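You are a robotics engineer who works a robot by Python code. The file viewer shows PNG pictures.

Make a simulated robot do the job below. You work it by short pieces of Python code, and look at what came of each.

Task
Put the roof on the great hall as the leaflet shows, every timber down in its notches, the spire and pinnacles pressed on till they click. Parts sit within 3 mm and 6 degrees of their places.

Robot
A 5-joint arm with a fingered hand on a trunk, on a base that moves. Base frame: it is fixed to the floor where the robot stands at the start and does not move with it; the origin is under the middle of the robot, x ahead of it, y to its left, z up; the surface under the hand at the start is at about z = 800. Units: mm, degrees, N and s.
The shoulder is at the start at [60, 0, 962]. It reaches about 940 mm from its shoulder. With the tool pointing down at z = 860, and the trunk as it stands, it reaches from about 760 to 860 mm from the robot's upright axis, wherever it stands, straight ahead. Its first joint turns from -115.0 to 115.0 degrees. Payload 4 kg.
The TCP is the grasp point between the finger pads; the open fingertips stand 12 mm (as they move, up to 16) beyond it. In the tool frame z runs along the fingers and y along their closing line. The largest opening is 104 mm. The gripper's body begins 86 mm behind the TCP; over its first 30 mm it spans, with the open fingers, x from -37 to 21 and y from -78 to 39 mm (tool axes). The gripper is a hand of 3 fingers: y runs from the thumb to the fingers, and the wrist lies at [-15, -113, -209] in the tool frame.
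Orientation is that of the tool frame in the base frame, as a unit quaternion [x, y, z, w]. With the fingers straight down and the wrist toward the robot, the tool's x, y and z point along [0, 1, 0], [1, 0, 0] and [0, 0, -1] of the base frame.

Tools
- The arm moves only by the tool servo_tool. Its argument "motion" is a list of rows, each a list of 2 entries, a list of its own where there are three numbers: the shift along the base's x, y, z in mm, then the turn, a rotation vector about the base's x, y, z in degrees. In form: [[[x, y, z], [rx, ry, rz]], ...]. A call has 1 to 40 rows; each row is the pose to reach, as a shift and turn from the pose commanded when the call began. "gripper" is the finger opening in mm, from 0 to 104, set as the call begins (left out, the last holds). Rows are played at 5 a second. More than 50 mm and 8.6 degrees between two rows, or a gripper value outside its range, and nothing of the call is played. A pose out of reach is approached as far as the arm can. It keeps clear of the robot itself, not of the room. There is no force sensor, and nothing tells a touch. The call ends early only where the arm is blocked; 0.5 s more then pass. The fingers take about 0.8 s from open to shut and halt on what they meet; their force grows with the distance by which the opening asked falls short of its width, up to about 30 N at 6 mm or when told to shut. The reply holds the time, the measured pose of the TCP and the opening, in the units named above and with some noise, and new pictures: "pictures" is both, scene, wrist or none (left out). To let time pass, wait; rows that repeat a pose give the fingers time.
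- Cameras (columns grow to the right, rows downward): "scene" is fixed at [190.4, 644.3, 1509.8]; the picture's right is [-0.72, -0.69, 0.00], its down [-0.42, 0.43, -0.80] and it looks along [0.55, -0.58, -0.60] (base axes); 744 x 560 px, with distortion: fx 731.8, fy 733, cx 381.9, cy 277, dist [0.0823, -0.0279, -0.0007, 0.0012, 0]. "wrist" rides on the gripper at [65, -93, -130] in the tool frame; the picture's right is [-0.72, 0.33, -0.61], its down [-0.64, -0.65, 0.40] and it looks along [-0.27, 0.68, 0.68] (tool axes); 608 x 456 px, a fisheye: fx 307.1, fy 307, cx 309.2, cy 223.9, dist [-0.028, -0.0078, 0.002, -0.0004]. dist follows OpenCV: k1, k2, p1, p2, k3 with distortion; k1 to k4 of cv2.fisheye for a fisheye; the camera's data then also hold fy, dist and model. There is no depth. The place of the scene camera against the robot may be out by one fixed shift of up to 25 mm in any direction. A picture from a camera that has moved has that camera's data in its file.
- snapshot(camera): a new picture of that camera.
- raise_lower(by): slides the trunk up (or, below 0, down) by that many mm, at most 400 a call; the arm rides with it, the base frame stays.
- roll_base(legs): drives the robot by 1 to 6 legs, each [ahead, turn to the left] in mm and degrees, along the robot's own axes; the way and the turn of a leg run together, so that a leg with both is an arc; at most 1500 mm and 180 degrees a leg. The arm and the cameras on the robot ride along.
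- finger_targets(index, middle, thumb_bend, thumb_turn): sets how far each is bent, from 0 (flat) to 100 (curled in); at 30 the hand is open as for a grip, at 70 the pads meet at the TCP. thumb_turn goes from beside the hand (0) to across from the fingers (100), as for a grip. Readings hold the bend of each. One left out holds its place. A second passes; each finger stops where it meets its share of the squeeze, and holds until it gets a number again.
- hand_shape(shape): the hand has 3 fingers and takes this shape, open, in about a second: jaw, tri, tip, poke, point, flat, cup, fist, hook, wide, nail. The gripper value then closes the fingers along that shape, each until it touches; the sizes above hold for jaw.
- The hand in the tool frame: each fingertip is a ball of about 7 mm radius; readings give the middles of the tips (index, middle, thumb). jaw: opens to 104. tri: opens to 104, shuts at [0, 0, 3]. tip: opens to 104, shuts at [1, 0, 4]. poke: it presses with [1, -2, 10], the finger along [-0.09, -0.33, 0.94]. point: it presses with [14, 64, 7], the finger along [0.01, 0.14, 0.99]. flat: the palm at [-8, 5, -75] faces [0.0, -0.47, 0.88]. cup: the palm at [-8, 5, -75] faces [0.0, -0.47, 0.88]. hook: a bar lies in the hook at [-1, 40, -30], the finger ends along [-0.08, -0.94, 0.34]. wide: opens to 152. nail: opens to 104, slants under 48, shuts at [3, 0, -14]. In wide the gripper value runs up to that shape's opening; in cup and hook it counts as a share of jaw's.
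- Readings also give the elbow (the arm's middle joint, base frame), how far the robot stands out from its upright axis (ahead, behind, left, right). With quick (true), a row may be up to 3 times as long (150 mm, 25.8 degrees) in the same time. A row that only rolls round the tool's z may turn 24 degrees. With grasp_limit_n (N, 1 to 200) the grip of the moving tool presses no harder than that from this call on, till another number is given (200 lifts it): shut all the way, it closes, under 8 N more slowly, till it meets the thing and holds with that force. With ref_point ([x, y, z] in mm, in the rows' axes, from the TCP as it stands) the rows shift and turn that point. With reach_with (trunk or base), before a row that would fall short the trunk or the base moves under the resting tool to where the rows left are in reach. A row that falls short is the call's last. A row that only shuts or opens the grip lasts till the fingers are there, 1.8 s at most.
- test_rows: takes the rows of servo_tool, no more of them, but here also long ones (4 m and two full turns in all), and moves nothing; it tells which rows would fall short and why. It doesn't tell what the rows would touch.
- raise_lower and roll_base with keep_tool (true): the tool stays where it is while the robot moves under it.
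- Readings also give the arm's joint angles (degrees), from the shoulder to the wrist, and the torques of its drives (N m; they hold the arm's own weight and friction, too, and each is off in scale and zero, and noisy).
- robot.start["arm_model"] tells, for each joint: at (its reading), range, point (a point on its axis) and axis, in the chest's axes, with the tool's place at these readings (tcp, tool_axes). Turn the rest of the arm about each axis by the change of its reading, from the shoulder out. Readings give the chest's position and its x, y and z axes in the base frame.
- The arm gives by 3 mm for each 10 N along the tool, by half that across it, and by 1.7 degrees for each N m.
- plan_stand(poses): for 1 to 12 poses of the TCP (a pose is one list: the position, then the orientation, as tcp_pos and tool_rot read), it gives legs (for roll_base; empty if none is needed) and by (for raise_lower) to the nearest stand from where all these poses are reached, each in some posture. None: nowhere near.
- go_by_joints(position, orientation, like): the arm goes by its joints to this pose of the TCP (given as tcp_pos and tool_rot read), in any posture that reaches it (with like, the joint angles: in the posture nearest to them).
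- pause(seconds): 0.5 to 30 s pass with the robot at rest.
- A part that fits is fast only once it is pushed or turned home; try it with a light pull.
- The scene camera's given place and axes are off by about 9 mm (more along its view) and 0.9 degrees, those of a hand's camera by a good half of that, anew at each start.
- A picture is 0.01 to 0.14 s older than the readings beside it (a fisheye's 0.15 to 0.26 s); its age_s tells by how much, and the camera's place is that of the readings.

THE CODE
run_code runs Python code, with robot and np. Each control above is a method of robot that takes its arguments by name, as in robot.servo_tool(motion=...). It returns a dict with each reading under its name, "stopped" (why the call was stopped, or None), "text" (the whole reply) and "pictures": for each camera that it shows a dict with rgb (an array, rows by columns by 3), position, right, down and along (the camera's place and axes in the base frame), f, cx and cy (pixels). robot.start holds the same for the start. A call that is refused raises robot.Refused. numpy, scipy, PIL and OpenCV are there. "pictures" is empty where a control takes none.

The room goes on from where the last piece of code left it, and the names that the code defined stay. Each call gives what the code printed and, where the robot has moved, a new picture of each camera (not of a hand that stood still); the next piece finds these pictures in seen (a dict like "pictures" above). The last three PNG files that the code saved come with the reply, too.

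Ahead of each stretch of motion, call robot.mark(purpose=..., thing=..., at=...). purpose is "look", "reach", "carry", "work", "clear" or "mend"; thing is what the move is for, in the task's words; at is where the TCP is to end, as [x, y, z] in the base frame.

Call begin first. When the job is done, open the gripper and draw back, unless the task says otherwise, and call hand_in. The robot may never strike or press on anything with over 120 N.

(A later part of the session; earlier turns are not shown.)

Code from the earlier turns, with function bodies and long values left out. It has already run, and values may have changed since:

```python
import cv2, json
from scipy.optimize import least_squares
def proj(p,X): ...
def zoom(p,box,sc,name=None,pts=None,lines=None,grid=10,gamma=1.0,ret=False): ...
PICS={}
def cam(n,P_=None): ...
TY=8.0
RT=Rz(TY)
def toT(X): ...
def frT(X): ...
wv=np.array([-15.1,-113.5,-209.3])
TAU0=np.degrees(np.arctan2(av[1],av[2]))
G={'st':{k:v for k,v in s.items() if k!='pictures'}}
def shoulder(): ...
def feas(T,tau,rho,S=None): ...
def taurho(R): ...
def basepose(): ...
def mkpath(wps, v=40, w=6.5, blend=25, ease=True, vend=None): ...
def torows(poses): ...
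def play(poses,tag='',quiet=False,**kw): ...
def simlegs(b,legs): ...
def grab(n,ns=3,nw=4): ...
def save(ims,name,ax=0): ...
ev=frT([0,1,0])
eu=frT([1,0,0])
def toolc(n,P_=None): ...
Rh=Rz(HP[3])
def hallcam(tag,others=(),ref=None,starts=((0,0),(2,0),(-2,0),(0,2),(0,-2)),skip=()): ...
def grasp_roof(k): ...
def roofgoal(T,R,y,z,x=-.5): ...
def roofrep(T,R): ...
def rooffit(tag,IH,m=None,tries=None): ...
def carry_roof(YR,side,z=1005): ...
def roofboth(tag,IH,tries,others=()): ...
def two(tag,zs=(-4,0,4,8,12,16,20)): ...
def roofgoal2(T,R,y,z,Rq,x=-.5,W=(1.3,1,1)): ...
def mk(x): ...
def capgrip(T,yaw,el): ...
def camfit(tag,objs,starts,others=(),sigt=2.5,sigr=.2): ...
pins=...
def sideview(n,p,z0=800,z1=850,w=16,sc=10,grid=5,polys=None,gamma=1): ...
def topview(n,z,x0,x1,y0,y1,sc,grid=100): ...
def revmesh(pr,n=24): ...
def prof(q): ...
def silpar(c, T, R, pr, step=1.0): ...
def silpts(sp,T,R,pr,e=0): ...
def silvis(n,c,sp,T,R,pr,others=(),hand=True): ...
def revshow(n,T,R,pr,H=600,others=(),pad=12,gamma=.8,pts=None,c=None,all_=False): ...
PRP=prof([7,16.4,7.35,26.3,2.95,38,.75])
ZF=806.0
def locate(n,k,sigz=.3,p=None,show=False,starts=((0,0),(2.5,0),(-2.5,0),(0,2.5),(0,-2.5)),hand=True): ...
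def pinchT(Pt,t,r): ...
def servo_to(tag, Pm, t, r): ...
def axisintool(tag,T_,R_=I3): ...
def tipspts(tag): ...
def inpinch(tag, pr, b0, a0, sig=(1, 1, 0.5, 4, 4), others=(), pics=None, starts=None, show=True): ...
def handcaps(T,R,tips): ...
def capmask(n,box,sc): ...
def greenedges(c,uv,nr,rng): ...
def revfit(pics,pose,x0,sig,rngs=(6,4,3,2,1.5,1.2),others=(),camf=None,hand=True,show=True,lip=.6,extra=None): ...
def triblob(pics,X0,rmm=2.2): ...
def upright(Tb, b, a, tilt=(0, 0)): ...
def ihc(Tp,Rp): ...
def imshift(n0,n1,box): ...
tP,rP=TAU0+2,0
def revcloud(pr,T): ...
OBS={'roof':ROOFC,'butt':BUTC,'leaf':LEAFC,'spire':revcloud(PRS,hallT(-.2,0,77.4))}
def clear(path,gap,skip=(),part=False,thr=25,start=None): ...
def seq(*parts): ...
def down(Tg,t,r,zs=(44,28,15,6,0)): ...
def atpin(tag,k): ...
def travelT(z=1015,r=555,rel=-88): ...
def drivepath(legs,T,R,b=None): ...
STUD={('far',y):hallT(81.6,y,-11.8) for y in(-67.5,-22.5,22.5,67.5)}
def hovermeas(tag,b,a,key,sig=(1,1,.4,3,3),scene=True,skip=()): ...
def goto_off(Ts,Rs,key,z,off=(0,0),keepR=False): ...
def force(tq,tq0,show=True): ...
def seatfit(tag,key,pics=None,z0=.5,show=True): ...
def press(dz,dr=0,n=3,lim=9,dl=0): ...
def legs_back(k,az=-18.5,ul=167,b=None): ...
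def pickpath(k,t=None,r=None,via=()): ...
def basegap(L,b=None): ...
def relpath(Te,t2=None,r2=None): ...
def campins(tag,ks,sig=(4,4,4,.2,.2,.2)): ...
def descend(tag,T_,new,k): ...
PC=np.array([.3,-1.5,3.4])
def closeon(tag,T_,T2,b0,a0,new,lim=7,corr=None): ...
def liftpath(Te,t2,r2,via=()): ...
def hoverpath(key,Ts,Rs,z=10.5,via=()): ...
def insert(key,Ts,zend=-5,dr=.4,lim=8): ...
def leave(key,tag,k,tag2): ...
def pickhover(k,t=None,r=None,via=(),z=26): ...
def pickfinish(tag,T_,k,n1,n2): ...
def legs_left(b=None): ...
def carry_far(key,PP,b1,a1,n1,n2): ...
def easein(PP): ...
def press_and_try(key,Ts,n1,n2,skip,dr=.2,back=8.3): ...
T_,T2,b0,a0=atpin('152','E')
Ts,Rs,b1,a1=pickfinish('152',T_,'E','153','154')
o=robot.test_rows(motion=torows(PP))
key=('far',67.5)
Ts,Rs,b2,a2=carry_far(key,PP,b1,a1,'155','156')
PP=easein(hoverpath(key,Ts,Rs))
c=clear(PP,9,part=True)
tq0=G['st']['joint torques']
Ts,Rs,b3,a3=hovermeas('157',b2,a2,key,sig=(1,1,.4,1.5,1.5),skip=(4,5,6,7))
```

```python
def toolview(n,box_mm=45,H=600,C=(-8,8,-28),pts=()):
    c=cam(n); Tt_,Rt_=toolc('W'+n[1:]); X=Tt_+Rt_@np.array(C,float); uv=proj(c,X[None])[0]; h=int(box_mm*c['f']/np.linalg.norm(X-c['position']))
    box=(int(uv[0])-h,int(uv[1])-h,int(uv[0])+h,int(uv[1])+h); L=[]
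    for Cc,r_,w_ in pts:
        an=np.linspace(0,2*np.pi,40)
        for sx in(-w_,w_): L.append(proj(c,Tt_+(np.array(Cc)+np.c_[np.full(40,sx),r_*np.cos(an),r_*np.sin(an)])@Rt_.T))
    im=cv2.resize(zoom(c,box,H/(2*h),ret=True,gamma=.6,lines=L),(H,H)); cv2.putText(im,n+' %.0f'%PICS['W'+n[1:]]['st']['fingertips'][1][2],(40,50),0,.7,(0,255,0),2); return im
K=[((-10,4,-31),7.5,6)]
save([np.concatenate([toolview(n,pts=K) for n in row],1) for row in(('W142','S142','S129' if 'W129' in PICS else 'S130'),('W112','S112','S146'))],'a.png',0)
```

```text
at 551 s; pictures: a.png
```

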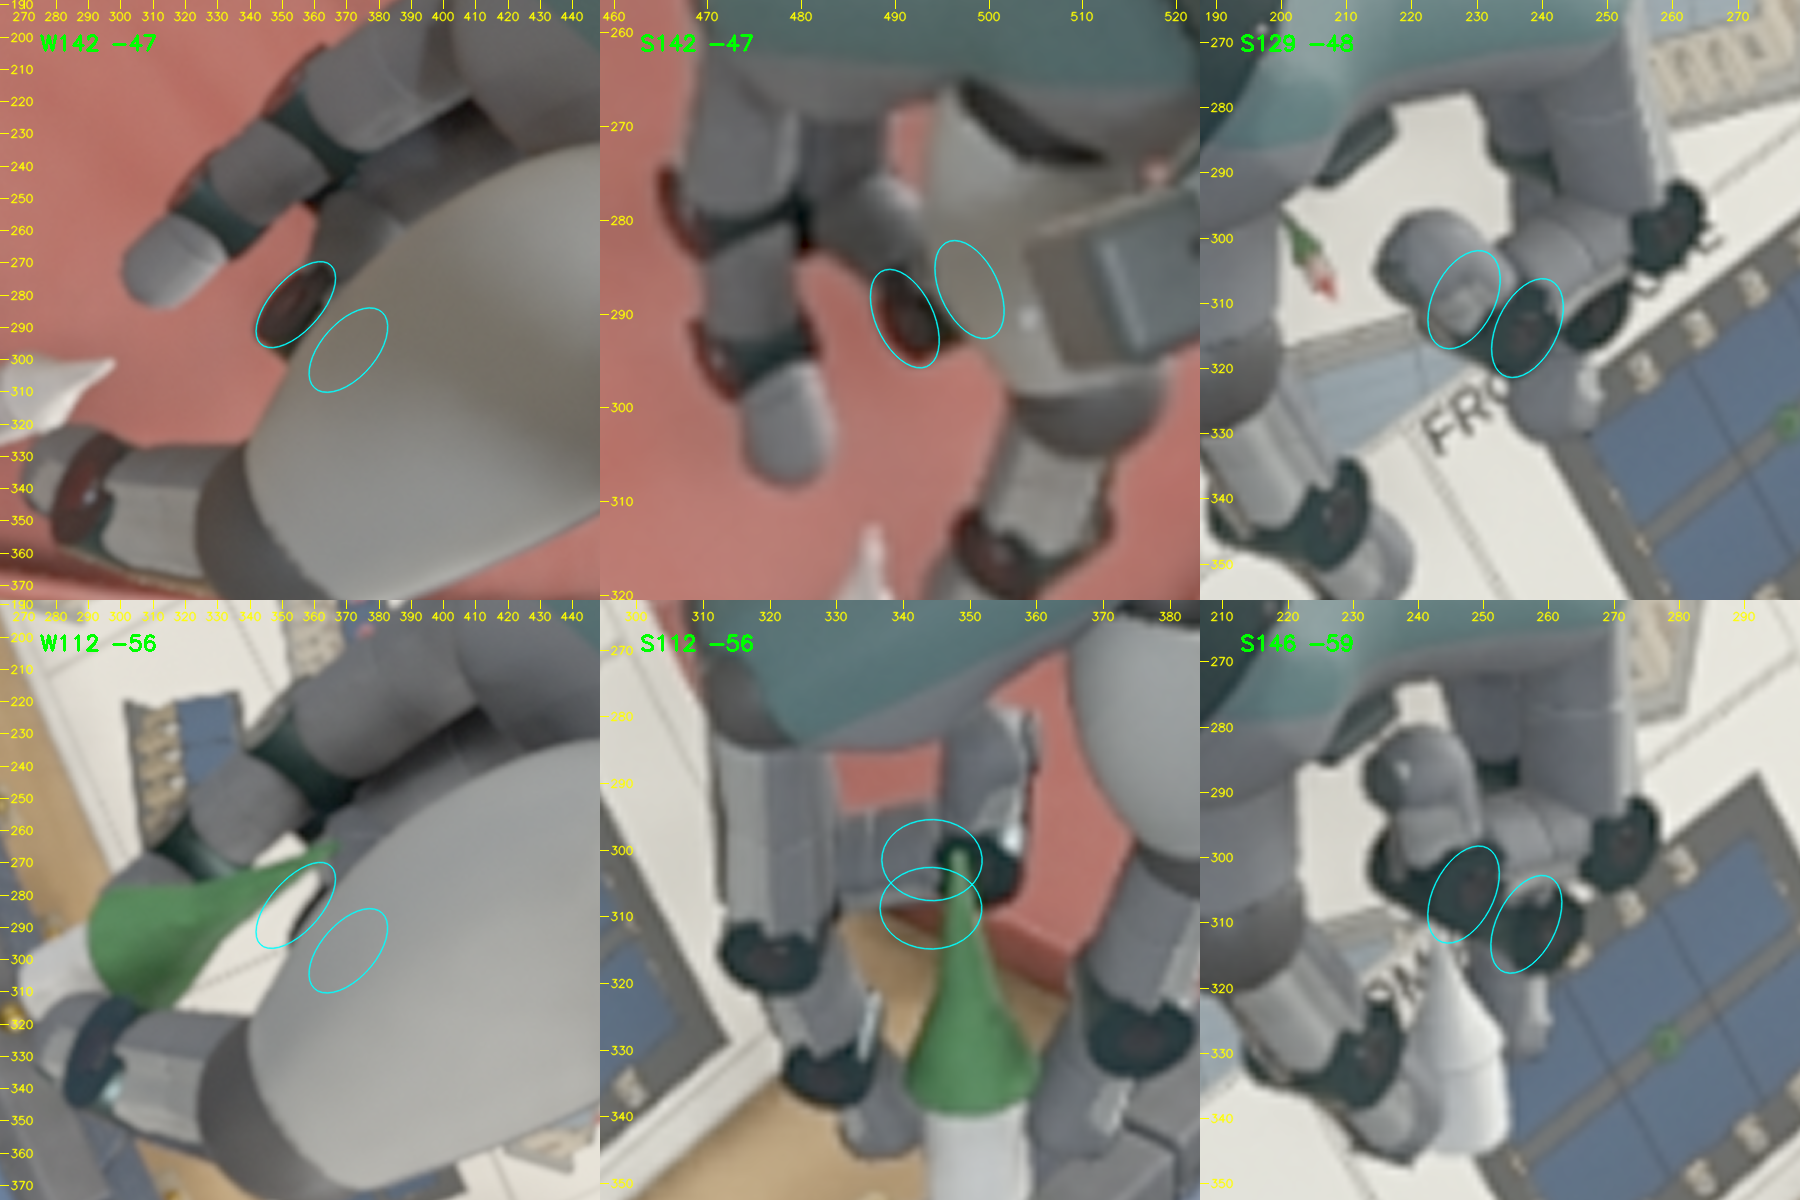

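```python
OBS['p%s%g'%key]=revcloud(PRP,STUD[key])
def leanpose(Pt,rho,S,el=2.):
    def f(t):
        T=np.array(Pt,float)
        for i in range(2): R=feas(T,t,rho,S); T=Pt-R@PC
        return T,R
    t=least_squares(lambda x:np.degrees(np.arcsin(f(x[0])[1][2,1]))-el,[TAU0+3]).x[0]; return (*f(t),t)
for vs in(-400,-440):
  for rho in(-18,-24):
    S_=frT([167,vs,1041]); print('--- vs',vs,'rho',rho)
    for y in(67.5,-67.5):
        T,R,t=leanpose(STUD['near',y]+[0,0,12],rho,S_); yy=RT.T@R[:,1]; print(y,'tau %.1f pinch az %.1f lean %.1f wrist %.0f'%(t,np.degrees(np.arctan2(yy[1],yy[0])),np.degrees(np.arcsin(R[2,0])),np.linalg.norm(T+R@wv-S_)))
        clear([(T,R)],8,start=(T+[0,0,30],R),thr=12); clear([(T+[0,0,2],R)],22,start=(T+[0,0,30],R),thr=12)
S_=frT([167,-420,1041])
for k in 'BCDH':
    T,R,t=leanpose(np.r_[pins[k],ZF+13],-22,S_); W=T+R@wv-S_; print(k,'J1',90-(np.degrees(np.arctan2(W[1],W[0]))-TY),'wrist',np.linalg.norm(W)); clear([(T,R)],24,start=(T+[0,0,60],R),thr=20)
```

```text
--- vs -400 rho -18
67.5 tau 40.5 pinch az 74.8 lean -11.6 wrist 637
{'roof': (2.9, 'ix1', [537.0, 262.0, 892.0]), 'butt': (4.3, 'th1', [537.0, 262.0, 888.0])}
{'roof': (1.0, 'ix1', [537.0, 262.0, 890.0]), 'butt': (8.6, 'th1', [537.0, 262.0, 890.0])}
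-67.5 tau 40.5 pinch az 68.9 lean -11.6 wrist 523
{'roof': (1.7, 'ix1', [537.0, 127.0, 892.0]), 'butt': (4.3, 'th1', [537.0, 127.0, 888.0])}
{'roof': (-0.8, 'ix1', [537.0, 127.0, 890.0]), 'butt': (8.3, 'th1', [537.0, 127.0, 890.0])}
--- vs -400 rho -24
67.5 tau 41.6 pinch az 79.8 lean -15.7 wrist 632
{'roof': (3.8, 'ix1', [537.0, 262.0, 892.0]), 'butt': (4.4, 'th1', [537.0, 262.0, 888.0])}
{'roof': (2.6, 'ix1', [537.0, 262.0, 890.0]), 'butt': (8.8, 'th1', [537.0, 262.0, 890.0])}
-67.5 tau 41.6 pinch az 74.0 lean -15.7 wrist 518
{'roof': (2.6, 'ix1', [537.0, 127.0, 892.0]), 'butt': (4.3, 'th1', [537.0, 127.0, 888.0])}
{'roof': (0.7, 'ix1', [537.0, 127.0, 890.0]), 'butt': (8.6, 'th1', [537.0, 127.0, 890.0])}
--- vs -440 rho -18
67.5 tau 40.5 pinch az 76.3 lean -11.6 wrist 672
{'roof': (3.1, 'ix1', [537.0, 262.0, 892.0]), 'butt': (4.3, 'th1', [537.0, 262.0, 888.0])}
{'roof': (1.5, 'ix1', [537.0, 262.0, 890.0]), 'butt': (8.7, 'th1', [537.0, 262.0, 890.0])}
-67.5 tau 40.5 pinch az 70.9 lean -11.6 wrist 556
{'roof': (2.1, 'ix1', [537.0, 127.0, 892.0]), 'butt': (4.3, 'th1', [537.0, 127.0, 888.0])}
{'roof': (-0.2, 'ix1', [537.0, 127.0, 890.0]), 'butt': (8.4, 'th1', [537.0, 127.0, 890.0])}
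--- vs -440 rho -24
67.5 tau 41.6 pinch az 81.3 lean -15.7 wrist 667
{'roof': (4.1, 'ix1', [536.0, 262.0, 892.0]), 'butt': (4.4, 'th1', [536.0, 262.0, 888.0])}
{'roof': (3.0, 'ix1', [536.0, 262.0, 890.0]), 'butt': (8.8, 'th1', [536.0, 262.0, 890.0])}
-67.5 tau 41.6 pinch az 75.9 lean -15.7 wrist 551
{'roof': (3.0, 'ix1', [536.0, 127.0, 892.0]), 'butt': (4.3, 'th1', [536.0, 127.0, 888.0])}
{'roof': (1.3, 'ix1', [536.0, 127.0, 890.0]), 'butt': (8.7, 'th1', [536.0, 127.0, 890.0])}
B J1 64.82147037011461 wrist 392.0534345162054
{'B': (2.2, 'md2', [635.0, -199.0, 822.0]), 'C': (19.2, 'ix1', [635.0, -199.0, 826.0])}
C J1 67.12270960664121 wrist 429.67803974855667
{'C': (2.2, 'md2', [679.0, -203.0, 822.0]), 'B': (11.0, 'th3', [679.0, -203.0, 822.0])}
D J1 72.69891380950604 wrist 500.33405656193617
{'D': (2.2, 'md2', [765.0, -233.0, 822.0])}
H J1 90.93838022566125 wrist 428.8800590882206
{'H': (2.2, 'md2', [722.0, -428.0, 822.0])}
at 551 s; pictures: none, as the robot has not moved
```

```python
legs_back0=legs_back
def legs_back(k,**kw):
    L=legs_back0(k,**kw); e=simlegs(basepose(),L[:2]); L[2][0]=-488-e[1]; return L
leave(key,'160','H','161')
HG=13.
def leanpar(k,rho): return leanpose(np.r_[pins[k],ZF+HG],rho,shoulder())[2],rho
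tN,rN=leanpar('H',-24); PP=pickhover('H',tN,rN); c=clear(PP,26,thr=60); o=robot.test_rows(motion=torows(PP)); print(o['text'][:100],len(PP))
T,R,t=leanpose(STUD['near',67.5]+[0,0,13],-24,shoulder()); print('wrist at far end',np.linalg.norm(T+R@wv-shoulder()))
assert 'every row' in o['text'] and min(v[0] for v in c.values())>8
play(PP); grab('162'); T_,T2,b0,a0=atpin('162','H'); print(locate('W162','H',sigz=8,p=T_))
```

```text
{'roof': (3.2, 'th1', [701.0, 262.0, 889.0]), 'butt': (9.6, 'ix1', [701.0, 262.0, 889.0]), 'pfar22.5': (11.5, 'ix1', [701.0, 262.0, 889.0]), 'pfar67.5': (3.0, 'md2', [701.0, 262.0, 889.0])}
axis to table 360.0
{'spire': (44.3, 'ix2', [632.0, 269.0, 1020.0]), 'roof': (47.2, 'th1', [632.0, 269.0, 1020.0])}
['S160'] [-0.03 -0.04  0.41  0.1  -0.09] 0.89
t=562.8 stop=None T=[ 763.7 -282.  1020.1] Tt=[ 717.02 -385.54 1020.1 ] dT=[0. 0. 0.] dR=[-0.06  0.02  0.07] fk-dT=[0.15 0.53 0.31] fk-dR=[ 0.06 -0.02 -0.07] gap=28.9 base=[ 162.96 -480.15   89.66]
  q=[87.6, 11.9, 0.0, 107.3, 0.0, 21.9, 0.0] tq=[1.25, -15.11, -0.4, -10.49, 0.04, -0.78, -0.05] tips=[[-0.4, 20.0, 3.9], [-7.9, -4.0, -47.2], [0.2, -21.4, 1.6]]
{'H': (10.6, 'th1', [722.0, -428.0, 848.0])}
every row is in reach
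fingertips at the last pose, as now bent (base frame): [[793.0, -315.0, 846.0] 8
wrist at far end 651.6664736439354
t=564.8 stop=None T=[ 775.4 -323.7  848.5] Tt=[ 722.8  -428.46  848.5 ] dT=[ 1.17 -0.1   0.1 ] dR=[ 0.08 -0.2  -0.07] fk-dT=[-0.69 -0.06  0.46] fk-dR=[-0.    0.15  0.  ] gap=28.9 base=[ 162.99 -480.66   89.64]
  q=[90.4, 29.1, 0.0, 116.1, 0.0, -6.9, -23.9] tq=[0.74, -17.97, -0.3, -8.26, 0.01, -0.89, 0.0] tips=[[-0.4, 20.0, 3.9], [-7.9, -4.0, -47.2], [0.2, -21.4, 1.6]]
[ 771.63 -324.64  806.12] 0.9 [ 772.63 -324.73  805.99] 0.89
axis at pinch [ 2.64 -1.48] grip height 37.32 up in tool [-0.27  0.04 -0.96] base [12.96 -4.34 39.33]
(array([ 771.01, -324.37,  806.85]), 0.906708371963946)
at 565 s; pictures: scene, wrist, a.png
```

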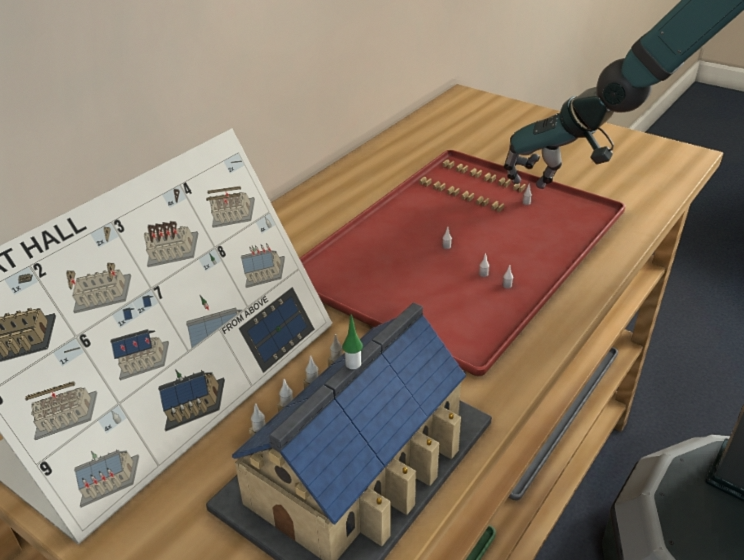

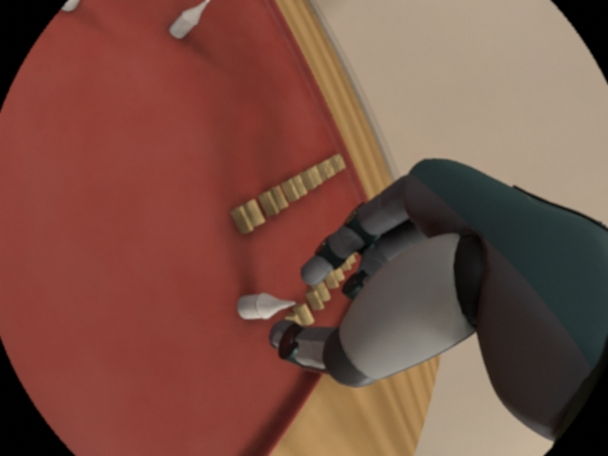

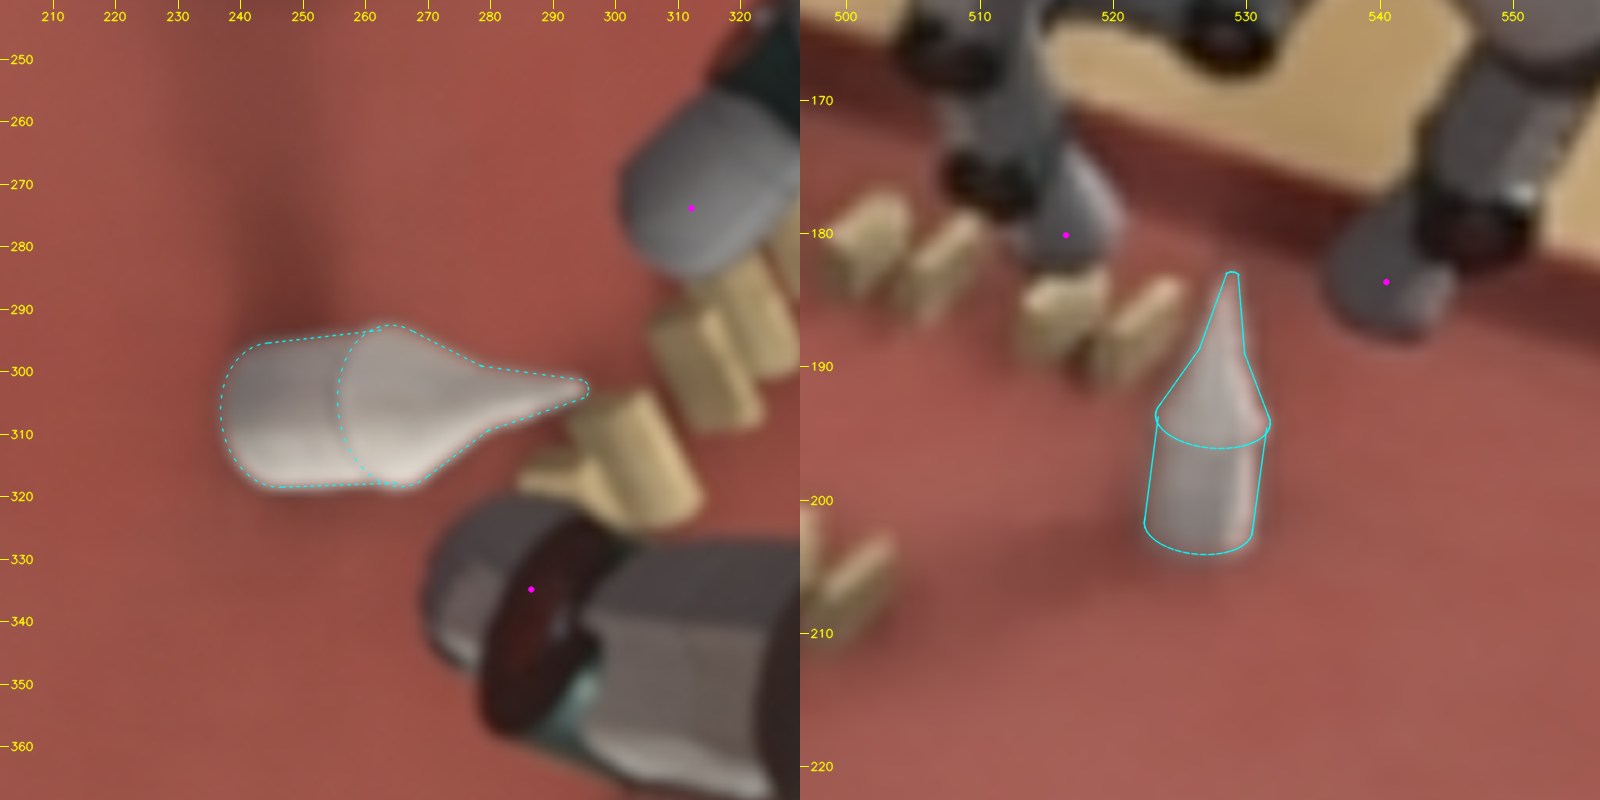

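```python
Ts,Rs,b1,a1=pickfinish('162',T_,'H','163','164')
del OBS['H']
def nearpath(key,b,a,z=11.5):
    T0_=G['T'].copy(); t,r,_=taurho(G['R']); Te,te,re=upright(STUD[key]+Rh@[-1.,0,z],b,a); R=feas(Te,te,re); yy=RT.T@R[:,1]; print('hover',toT(Te),te,re,'pinch az',np.degrees(np.arctan2(yy[1],yy[0])))
    via=frT([520,min(40,toT(Te)[1]-100),955]); out=-eu*8
    PP=seq([(T0_+[0,0,5],G['R']),(T0_+[0,0,16],G['R'])],lambda:mkpath([(T0_+[0,0,66],t,r),(via,te,re),(Te+out+[0,0,58],te,re),(Te+out*.4+[0,0,36],te,re)],v=40,blend=20,ease=False),down(Te,te,re,(20,8,2,0)))
    c=clear(PP,9,part=True,thr=40); clear([(Te-Rh@[-1.,0,z+1],PP[-1][1])],9,start=PP[-1]); o=robot.test_rows(motion=torows(PP)); print(o['text'][:30],len(PP)); return PP
key=('near',67.5); PP=nearpath(key,b1,a1); print(np.array([toT(p[0]) for p in PP]).round().tolist())
```

```text
shift [ -2.43   1.65 -26.  ]
t=565.9 stop=None T=[ 771.1 -320.5  823.2] Tt=[ 718.99 -424.7   823.2 ] dT=[-0.7   1.44  0.8 ] dR=[ 0.13 -0.08 -0.17] fk-dT=[ 0.68 -1.45 -0.2 ] fk-dR=[ 0.01  0.04 -0.01] gap=28.9 base=[ 163.   -480.56   89.65]
  q=[90.2, 32.3, 0.0, 116.6, 0.0, -10.6, -23.8] tq=[1.17, -18.88, -0.27, -7.71, 0.03, -0.7, -0.03] tips=[[-0.4, 20.0, 3.9], [-7.9, -4.0, -47.2], [0.2, -21.4, 1.6]]
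[ 771.15 -323.32  806.16] 0.82 [ 772.28 -324.43  805.98] 0.87
axis at pinch [-0.74  0.5 ] grip height 13.27 up in tool [-0.27  0.04 -0.96] base [ 3.11 -1.5  16.18]
corr None
t=567.2 stop=None T=[ 771.4 -320.8  823.6] Tt=[ 719.25 -425.04  823.6 ] dT=[-0.4   1.14  1.2 ] dR=[ 0.13 -0.08 -0.16] fk-dT=[ 0.03 -1.3  -0.82] fk-dR=[-0.    0.14 -0.01] gap=12.4 base=[ 162.99 -480.66   89.65]
  q=[90.2, 32.3, 0.0, 116.6, 0.0, -10.5, -23.8] tq=[0.54, -18.3, -0.29, -7.27, 0.05, -0.84, 0.0] tips=[[1.3, 11.2, 4.0], [-7.6, -4.1, -49.3], [-0.4, -14.1, 3.0]]
score 0.83 base [ 771.74 -325.21  806.16] tilt (table) [-0.32 -0.93]
axis at pinch [-1.08 -0.55] grip height 13.48 up in tool [-0.28  0.03 -0.96] base [ 3.   -2.42 16.33]
hover [534.49 262.82 900.48] 41.4193636712868 -25.124943260438997 pinch az 81.43212887914332
{'roof': (5.2, 'part', [534.0, 263.0, 900.0]), 'butt': (9.2, 'part', [534.0, 263.0, 900.0])}
{'roof': (5.2, 'ix1', [535.0, 263.0, 891.0]), 'butt': (4.6, 'th1', [535.0, 263.0, 888.0])}
every row is in reach
fingerti 26
[[719.0, -426.0, 827.0], [719.0, -426.0, 838.0], [719.0, -426.0, 878.0], [707.0, -396.0, 893.0], [691.0, -359.0, 898.0], [675.0, -323.0, 903.0], [660.0, -287.0, 908.0], [644.0, -250.0, 914.0], [629.0, -214.0, 919.0], [613.0, -177.0, 924.0], [597.0, -141.0, 929.0], [582.0, -104.0, 934.0], [566.0, -68.0, 940.0], [551.0, -32.0, 945.0], [535.0, 5.0, 950.0], [521.0, 42.0, 955.0], [521.0, 82.0, 956.0], [522.0, 122.0, 956.0], [524.0, 162.0, 957.0], [525.0, 202.0, 958.0], [526.0, 242.0, 958.0], [531.0, 263.0, 936.0], [534.0, 263.0, 920.0], [534.0, 263.0, 908.0], [534.0, 263.0, 902.0], [534.0, 263.0, 900.0]]
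at 567 s; pictures: scene, wrist, a.png
```

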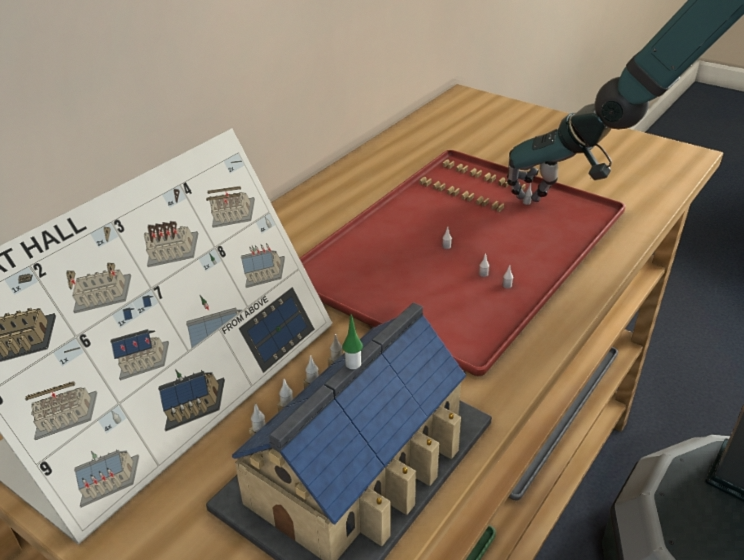

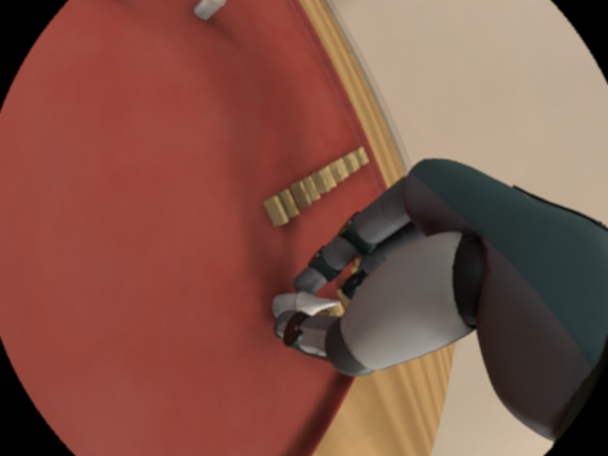

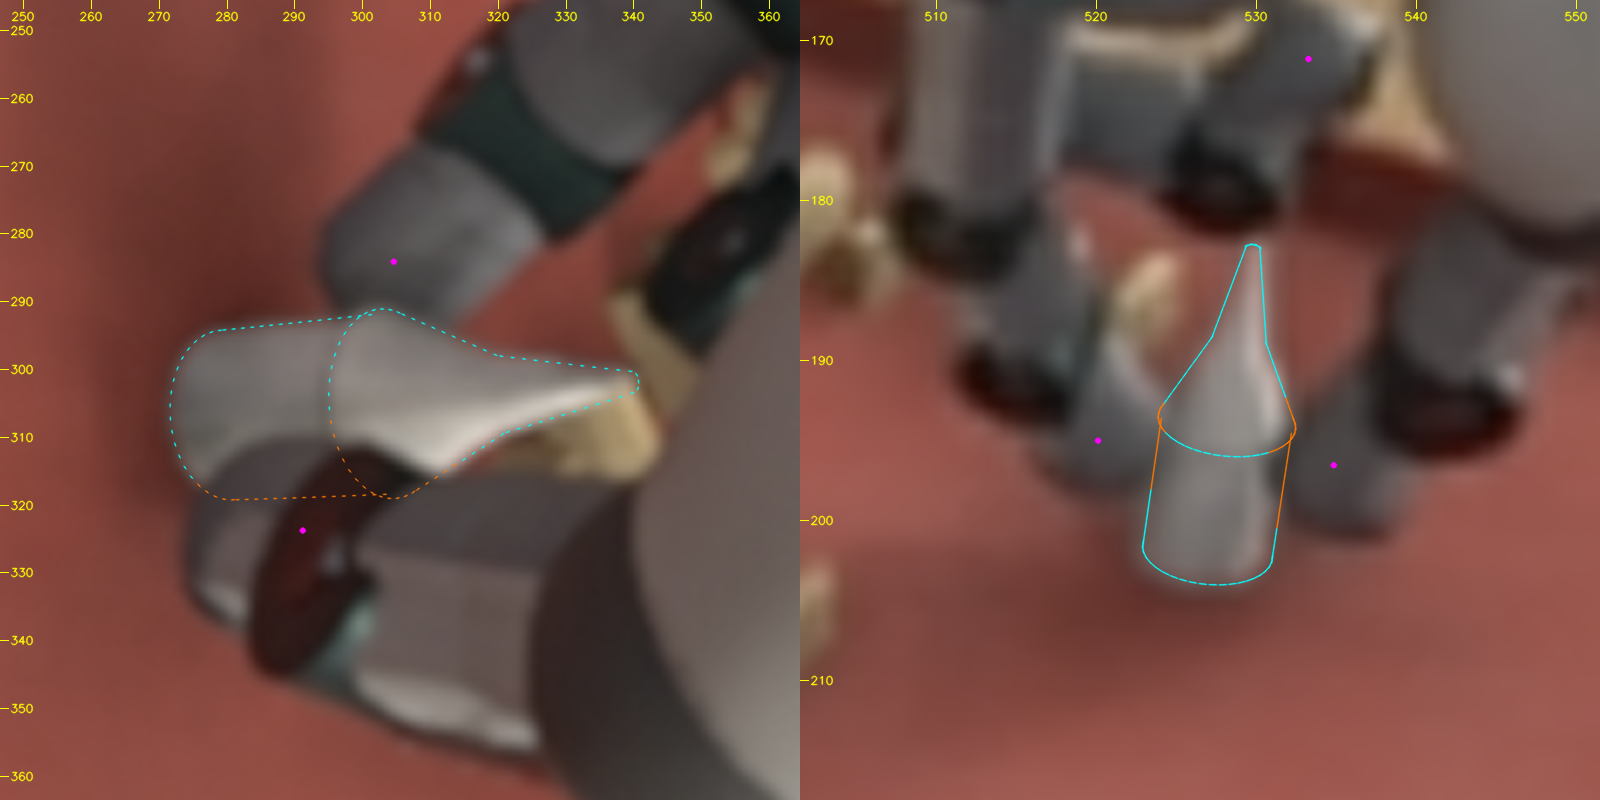

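```python
def carry_near(key,PP,tag,b1,a1,skip):
    global tq0
    robot.mark(purpose='carry',thing='pinnacle',at=(STUD[key]+[0,0,16]).tolist())
    r_=play(PP); assert not r_['stopped']; grab(tag); tq0=G['st']['joint torques']
    return hovermeas(tag,b1,a1,key,sig=(1,1,.4,2,2),skip=skip)
Ts,Rs,b3,a3=carry_near(key,PP,'165',b1,a1,(0,4,5,6,7))
```

```text
t=572.8 stop=None T=[492.2 335.5 901. ] Tt=[534.1  263.73 901.  ] dT=[-0.51  0.85  0.52] dR=[ 0.02 -0.11  0.1 ] fk-dT=[-0.32 -0.73 -0.29] fk-dR=[-0.15  0.12  0.01] gap=10.7 base=[ 162.89 -480.65   89.65]
  q=[28.0, 57.4, 0.0, 53.3, 0.0, 28.0, -25.2] tq=[0.26, -27.27, -0.37, -10.57, 0.0, -0.88, 0.05] tips=[[1.2, 10.1, 4.0], [-7.6, -1.4, -60.1], [-0.4, -13.4, 1.8]]
hall score 0.78 studs 1 cam err [ 0.37 -0.45 -1.31] [-0.06 -0.33  0.04] tool-cmd [ 0.51  0.14 -0.3 ]
score 0.78 base [496.08 334.21 884.14] tilt (table) [-2.91 -1.13]
axis at pinch [-1.66  0.44] grip height 13.17 up in tool [-0.24 -0.   -0.97] base [ 1.81 -1.06 16.18]
  W only: off stud [ 0.89  1.3  11.73]
score 0.8 base [495.81 333.92 884.35] tilt (table) [-2.57 -0.83]
axis at pinch [-1.46  0.23] grip height 12.89 up in tool [-0.24  0.01 -0.97] base [ 2.01 -1.35 15.89]
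  both: off stud [ 0.57  1.04 11.95]
[(0, [-0.63, 0.33]), (1, [-0.42, -0.54])]
at 573 s; pictures: scene, wrist, a.png
```

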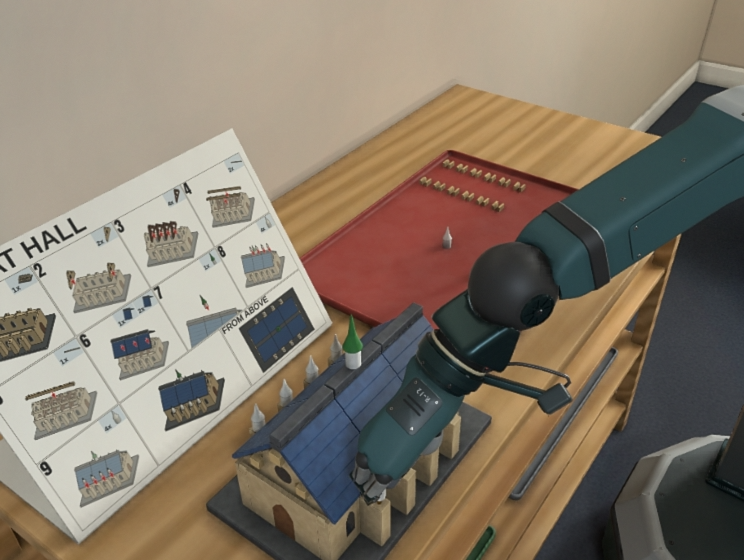

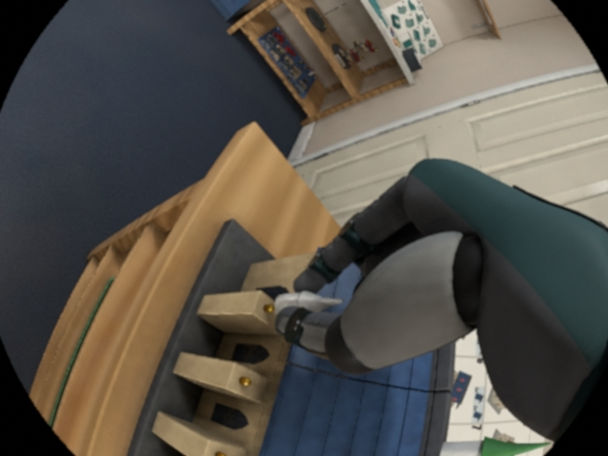

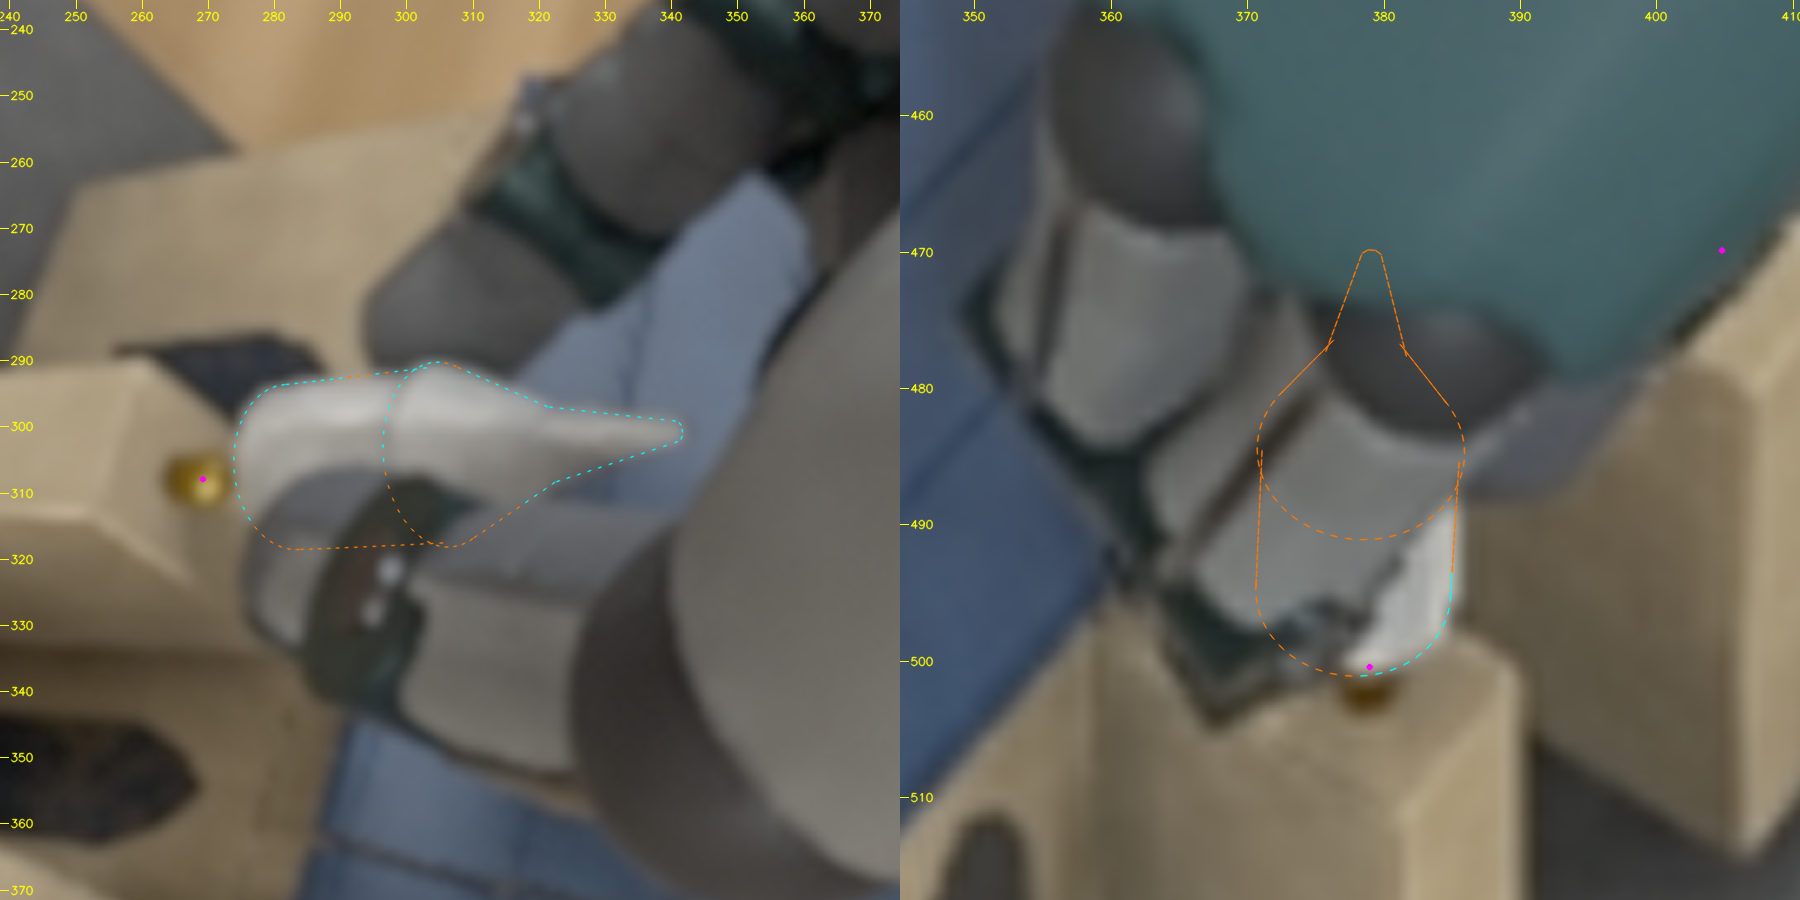

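```python
Ts=STUD[key]+Rh@[.45,.9,11.9]
press_and_try(key,Ts,'166','167',(0,4,5,6,7),dr=.3,back=8.3)
```

```text
t=574.4 stop=None T=[491.4 334.7 887.2] Tt=[533.2  263.05 887.2 ] dT=[-1.09  0.72  3.62] dR=[0.25 0.11 0.14] fk-dT=[ 0.49  0.   -0.  ] fk-dR=[-0.16 -0.19 -0.03] gap=10.9 base=[ 162.88 -480.75   89.65]
  q=[28.0, 58.2, 0.0, 54.2, 0.0, 26.1, -25.2] tq=[0.67, -23.14, -0.3, -7.29, 0.03, -0.19, 0.03] tips=[[1.2, 10.1, 4.0], [-7.6, -1.4, -60.1], [-0.4, -13.4, 1.8]]
force on hand: up 5.4  outward 0.8  left 0.5 res [ 0.23 -0.39  0.02]
hall score 0.77 studs 1 cam err [-0.78  0.12 -0.77] [ 0.04 -0.24  0.19] tool-cmd [ 0.27 -0.    3.74]
['W166'] [-0.01  0.    0.59 -1.03 -0.44] 0.85
['S166'] [ 0.03  0.02  0.59 -0.01  0.  ] 0.96
['W166', 'S166'] [ 0.02  0.02  0.56 -1.03 -0.44] 0.86
Traceback (most recent call last):
  File "code226", line 2, in <module>
    press_and_try(key,Ts,'166','167',(0,4,5,6,7),dr=.3,back=8.3)
    ~~~~~~~~~~~~~^^^^^^^^^^^^^^^^^^^^^^^^^^^^^^^^^^^^^^^^^^^^^^^
  File "code216", line 4, in press_and_try
    assert o[-1][2]<1.2 and 6<f[0]<16, 'not seated'
           ^^^^^^^^^^^^^^^^^^^^^^^^^^
AssertionError: not seated
at 574 s; pictures: scene, wrist, a.png
```

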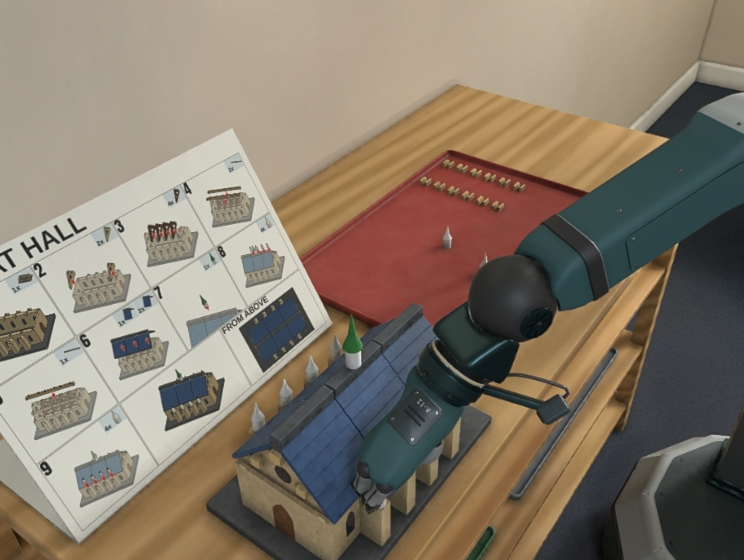

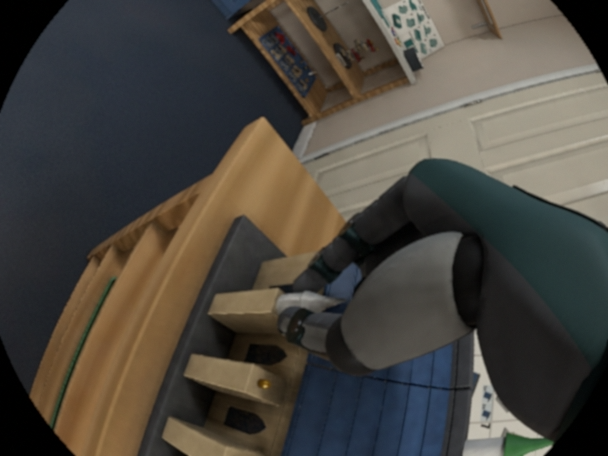

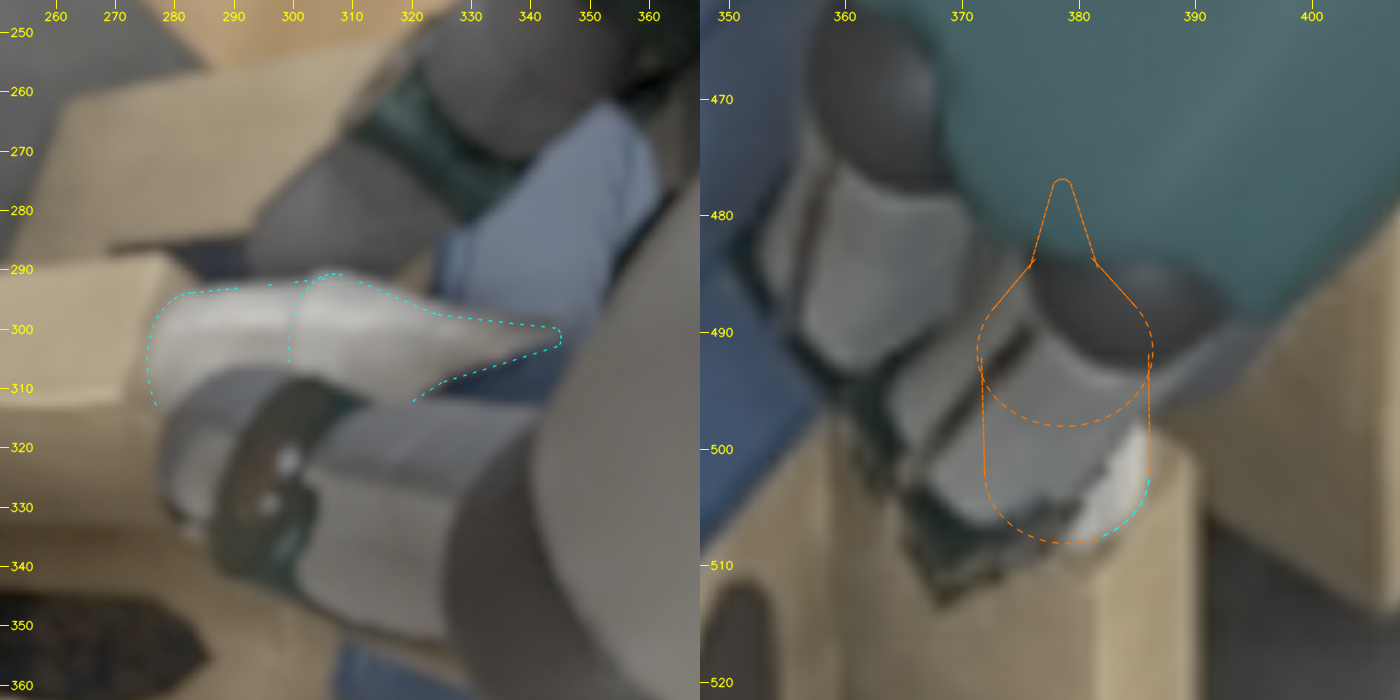

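```python
f=press(3.5,0,n=2,lim=8); grab('167'); hallcam('167',skip=(0,4,5,6,7)); o=seatfit('167',key,pics=[['W167']])
f=press(-10.3,0,n=3,lim=8); grab('168'); hallcam('168',skip=(0,4,5,6,7)); o=seatfit('168',key,pics=[['W168']])
save([revshow('W167',STUD[key],Rh,PRP,H=700,pad=25,gamma=.7),revshow('W168',STUD[key],Rh,PRP,H=700,pad=25,gamma=.7)],'a.png',1)
```

```text
t=575.1 stop=None T=[493.1 333.6 887. ] Tt=[534.73 261.73 887.  ] dT=[ 0.61 -0.38  6.92] dR=[ 0.26 -0.24  0.02] fk-dT=[-1.1   1.35  0.38] fk-dR=[0.03 0.08 0.09] gap=10.2 base=[ 162.74 -481.03   89.65]
  q=[28.0, 58.2, 0.0, 54.3, 0.0, 25.8, -25.2] tq=[0.7, -19.32, -0.37, -5.26, 0.03, 0.15, 0.04] tips=[[1.2, 10.1, 4.0], [-7.6, -1.4, -60.1], [0.3, -11.9, 3.4]]
force on hand: up 10.5  outward -0.3  left 0.6 res [ 0.19 -0.33  0.02]
hall score 0.75 studs 1 cam err [-0.68 -0.1  -0.73] [ 0.24 -0.26  0.15] tool-cmd [0.03 0.1  5.95]
['W167'] [-0.04  0.07  0.09 -0.11 -0.09] 0.84
t=576.1 stop=None T=[491.6 334.9 888.9] Tt=[533.42 263.22 888.9 ] dT=[-0.89  0.92 -1.48] dR=[-0.1   0.    0.09] fk-dT=[ 0.14  0.33 -1.14] fk-dR=[-0.06  0.01  0.02] gap=9.6 base=[ 163.28 -479.29   89.65]
  q=[28.0, 58.0, 0.0, 54.2, 0.0, 26.5, -25.2] tq=[0.42, -31.95, -0.41, -14.1, 0.07, -1.36, 0.03] tips=[[1.2, 10.1, 4.0], [-7.6, -1.4, -60.1], [1.0, -12.9, 3.0]]
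force on hand: up -6.7  outward 1.1  left 0.2 res [-0.37  0.64 -0.04]
hall score 0.77 studs 1 cam err [-0.2   0.3  -0.81] [ 0.12 -0.35 -0.01] tool-cmd [ 0.02  0.08 -3.39]
['W168'] [-0.07  0.11  0.13  0.25  0.16] 0.79
at 576 s; pictures: scene, wrist, a.png
```

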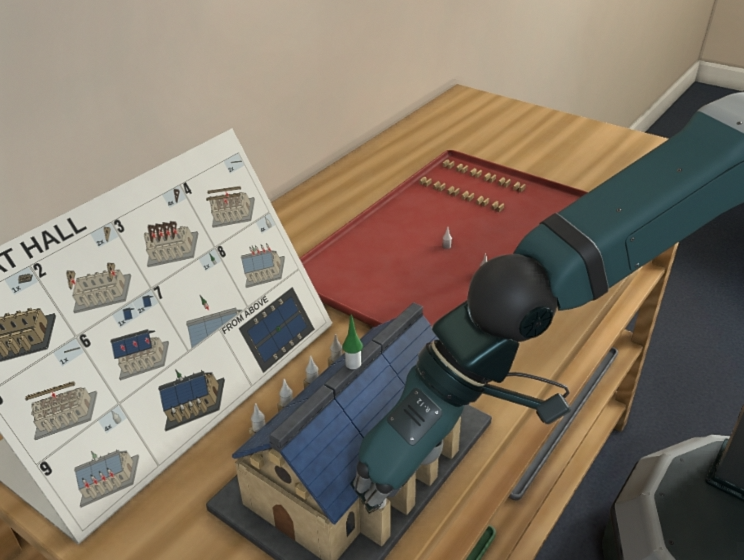

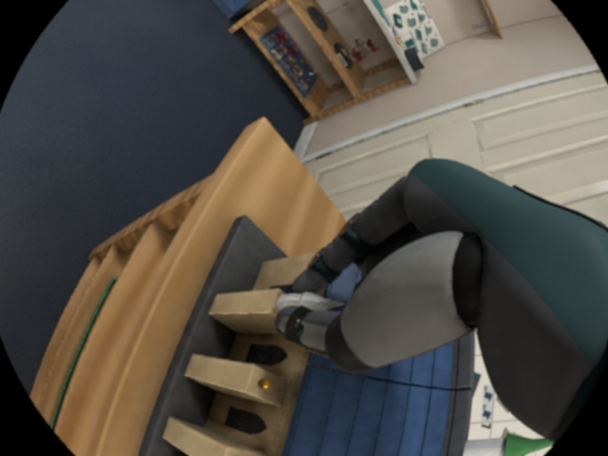

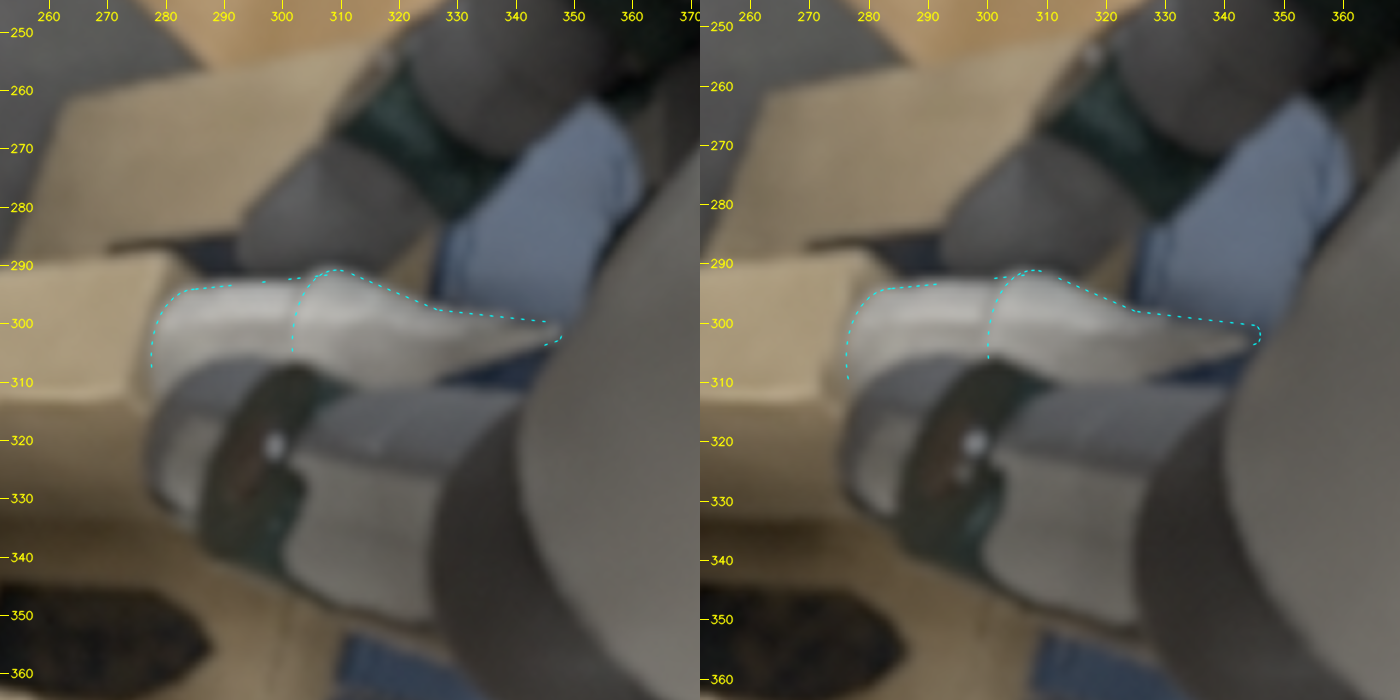

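```python
def near_next(key,k,rho,tag):
    OBS['p%s%g'%key]=revcloud(PRP,STUD[key]); T0_=G['T'].copy(); t,r,_=taurho(G['R']); Tb=T0_+[0,0,58]-eu*8
    PA=[(p,feas(p,t,r)) for p in(T0_-eu*.3,T0_+[0,0,2]-eu*.7,T0_+[0,0,12]-eu,T0_+[0,0,30]-eu*2,Tb-[0,0,8])]
    tN,rN=leanpar(k,rho); via=[Tb-ev*25+[0,0,4],frT([525,min(30,toT(T0_)[1]-110),950])]
    PP=seq(PA,lambda:pickhover(k,tN,rN,via=via)); c=clear(PA,21,thr=30); c2=clear(PP[len(PA):],26,thr=45,start=PA[-1]); o=robot.test_rows(motion=torows(PP)); print(o['text'][:40],len(PP))
    assert 'every row' in o['text'] and min(v[0] for v in c.values())>.8 and min(v[0] for v in c2.values())>7
    robot.mark(purpose='clear',thing='pinnacle',at=PA[-1][0].tolist()); r_=play(PA,gripper=21,quiet=True); assert not r_['stopped']
    robot.mark(purpose='reach',thing='pinnacle',at=[*pins[k],822]); play(PP[len(PA):],gripper=26); grab(tag); seatfit(tag,key,pics=[['S'+tag]])
    o=atpin(tag,k); print(locate('W'+tag,k,sigz=8,p=o[0])); return o
T_,T2,b0,a0=near_next(key,'B',-25,'169')
```

```text
{'roof': (5.7, 'ix1', [534.0, 262.0, 890.0]), 'butt': (9.1, 'th1', [534.0, 262.0, 890.0]), 'pnear67.5': (2.3, 'th1', [534.0, 262.0, 890.0])}
{'roof': (43.7, 'ix1', [526.0, 259.0, 942.0]), 'pnear67.5': (25.9, 'ix1', [526.0, 255.0, 944.0]), 'B': (10.6, 'th1', [635.0, -199.0, 848.0]), 'C': (25.9, 'ix1', [635.0, -199.0, 848.0])}
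every row is in reach
fingertips at the  22
t=582.1 stop=None T=[ 657.1 -108.5  848.3] Tt=[ 635.6  -198.89  848.3 ] dT=[ 0.37  0.   -0.1 ] dR=[0.   0.08 0.11] fk-dT=[0.23 0.74 0.34] fk-dR=[ 0.07 -0.06 -0.14] gap=24.8 base=[ 163.23 -479.69   89.64]
  q=[64.4, 25.0, 0.0, 123.8, 0.0, -10.7, -24.9] tq=[0.78, -16.9, -0.27, -6.96, 0.03, -0.86, -0.04] tips=[[1.0, 20.1, 3.7], [-8.6, -4.0, -47.7], [-0.8, -20.5, 2.8]]
['S169'] [-0.04 -0.03 -0.    0.07 -0.12] 0.79
[ 654.8  -110.5   806.06] 0.84 [ 656.19 -109.67  805.99] 0.84
axis at pinch [ 1.54 -1.01] grip height 37.92 up in tool [-0.28  0.04 -0.96] base [12.47 -3.82 39.77]
(array([ 654.35, -110.53,  806.54]), 0.8395956269807916)
at 582 s; pictures: scene, wrist, a.png
```

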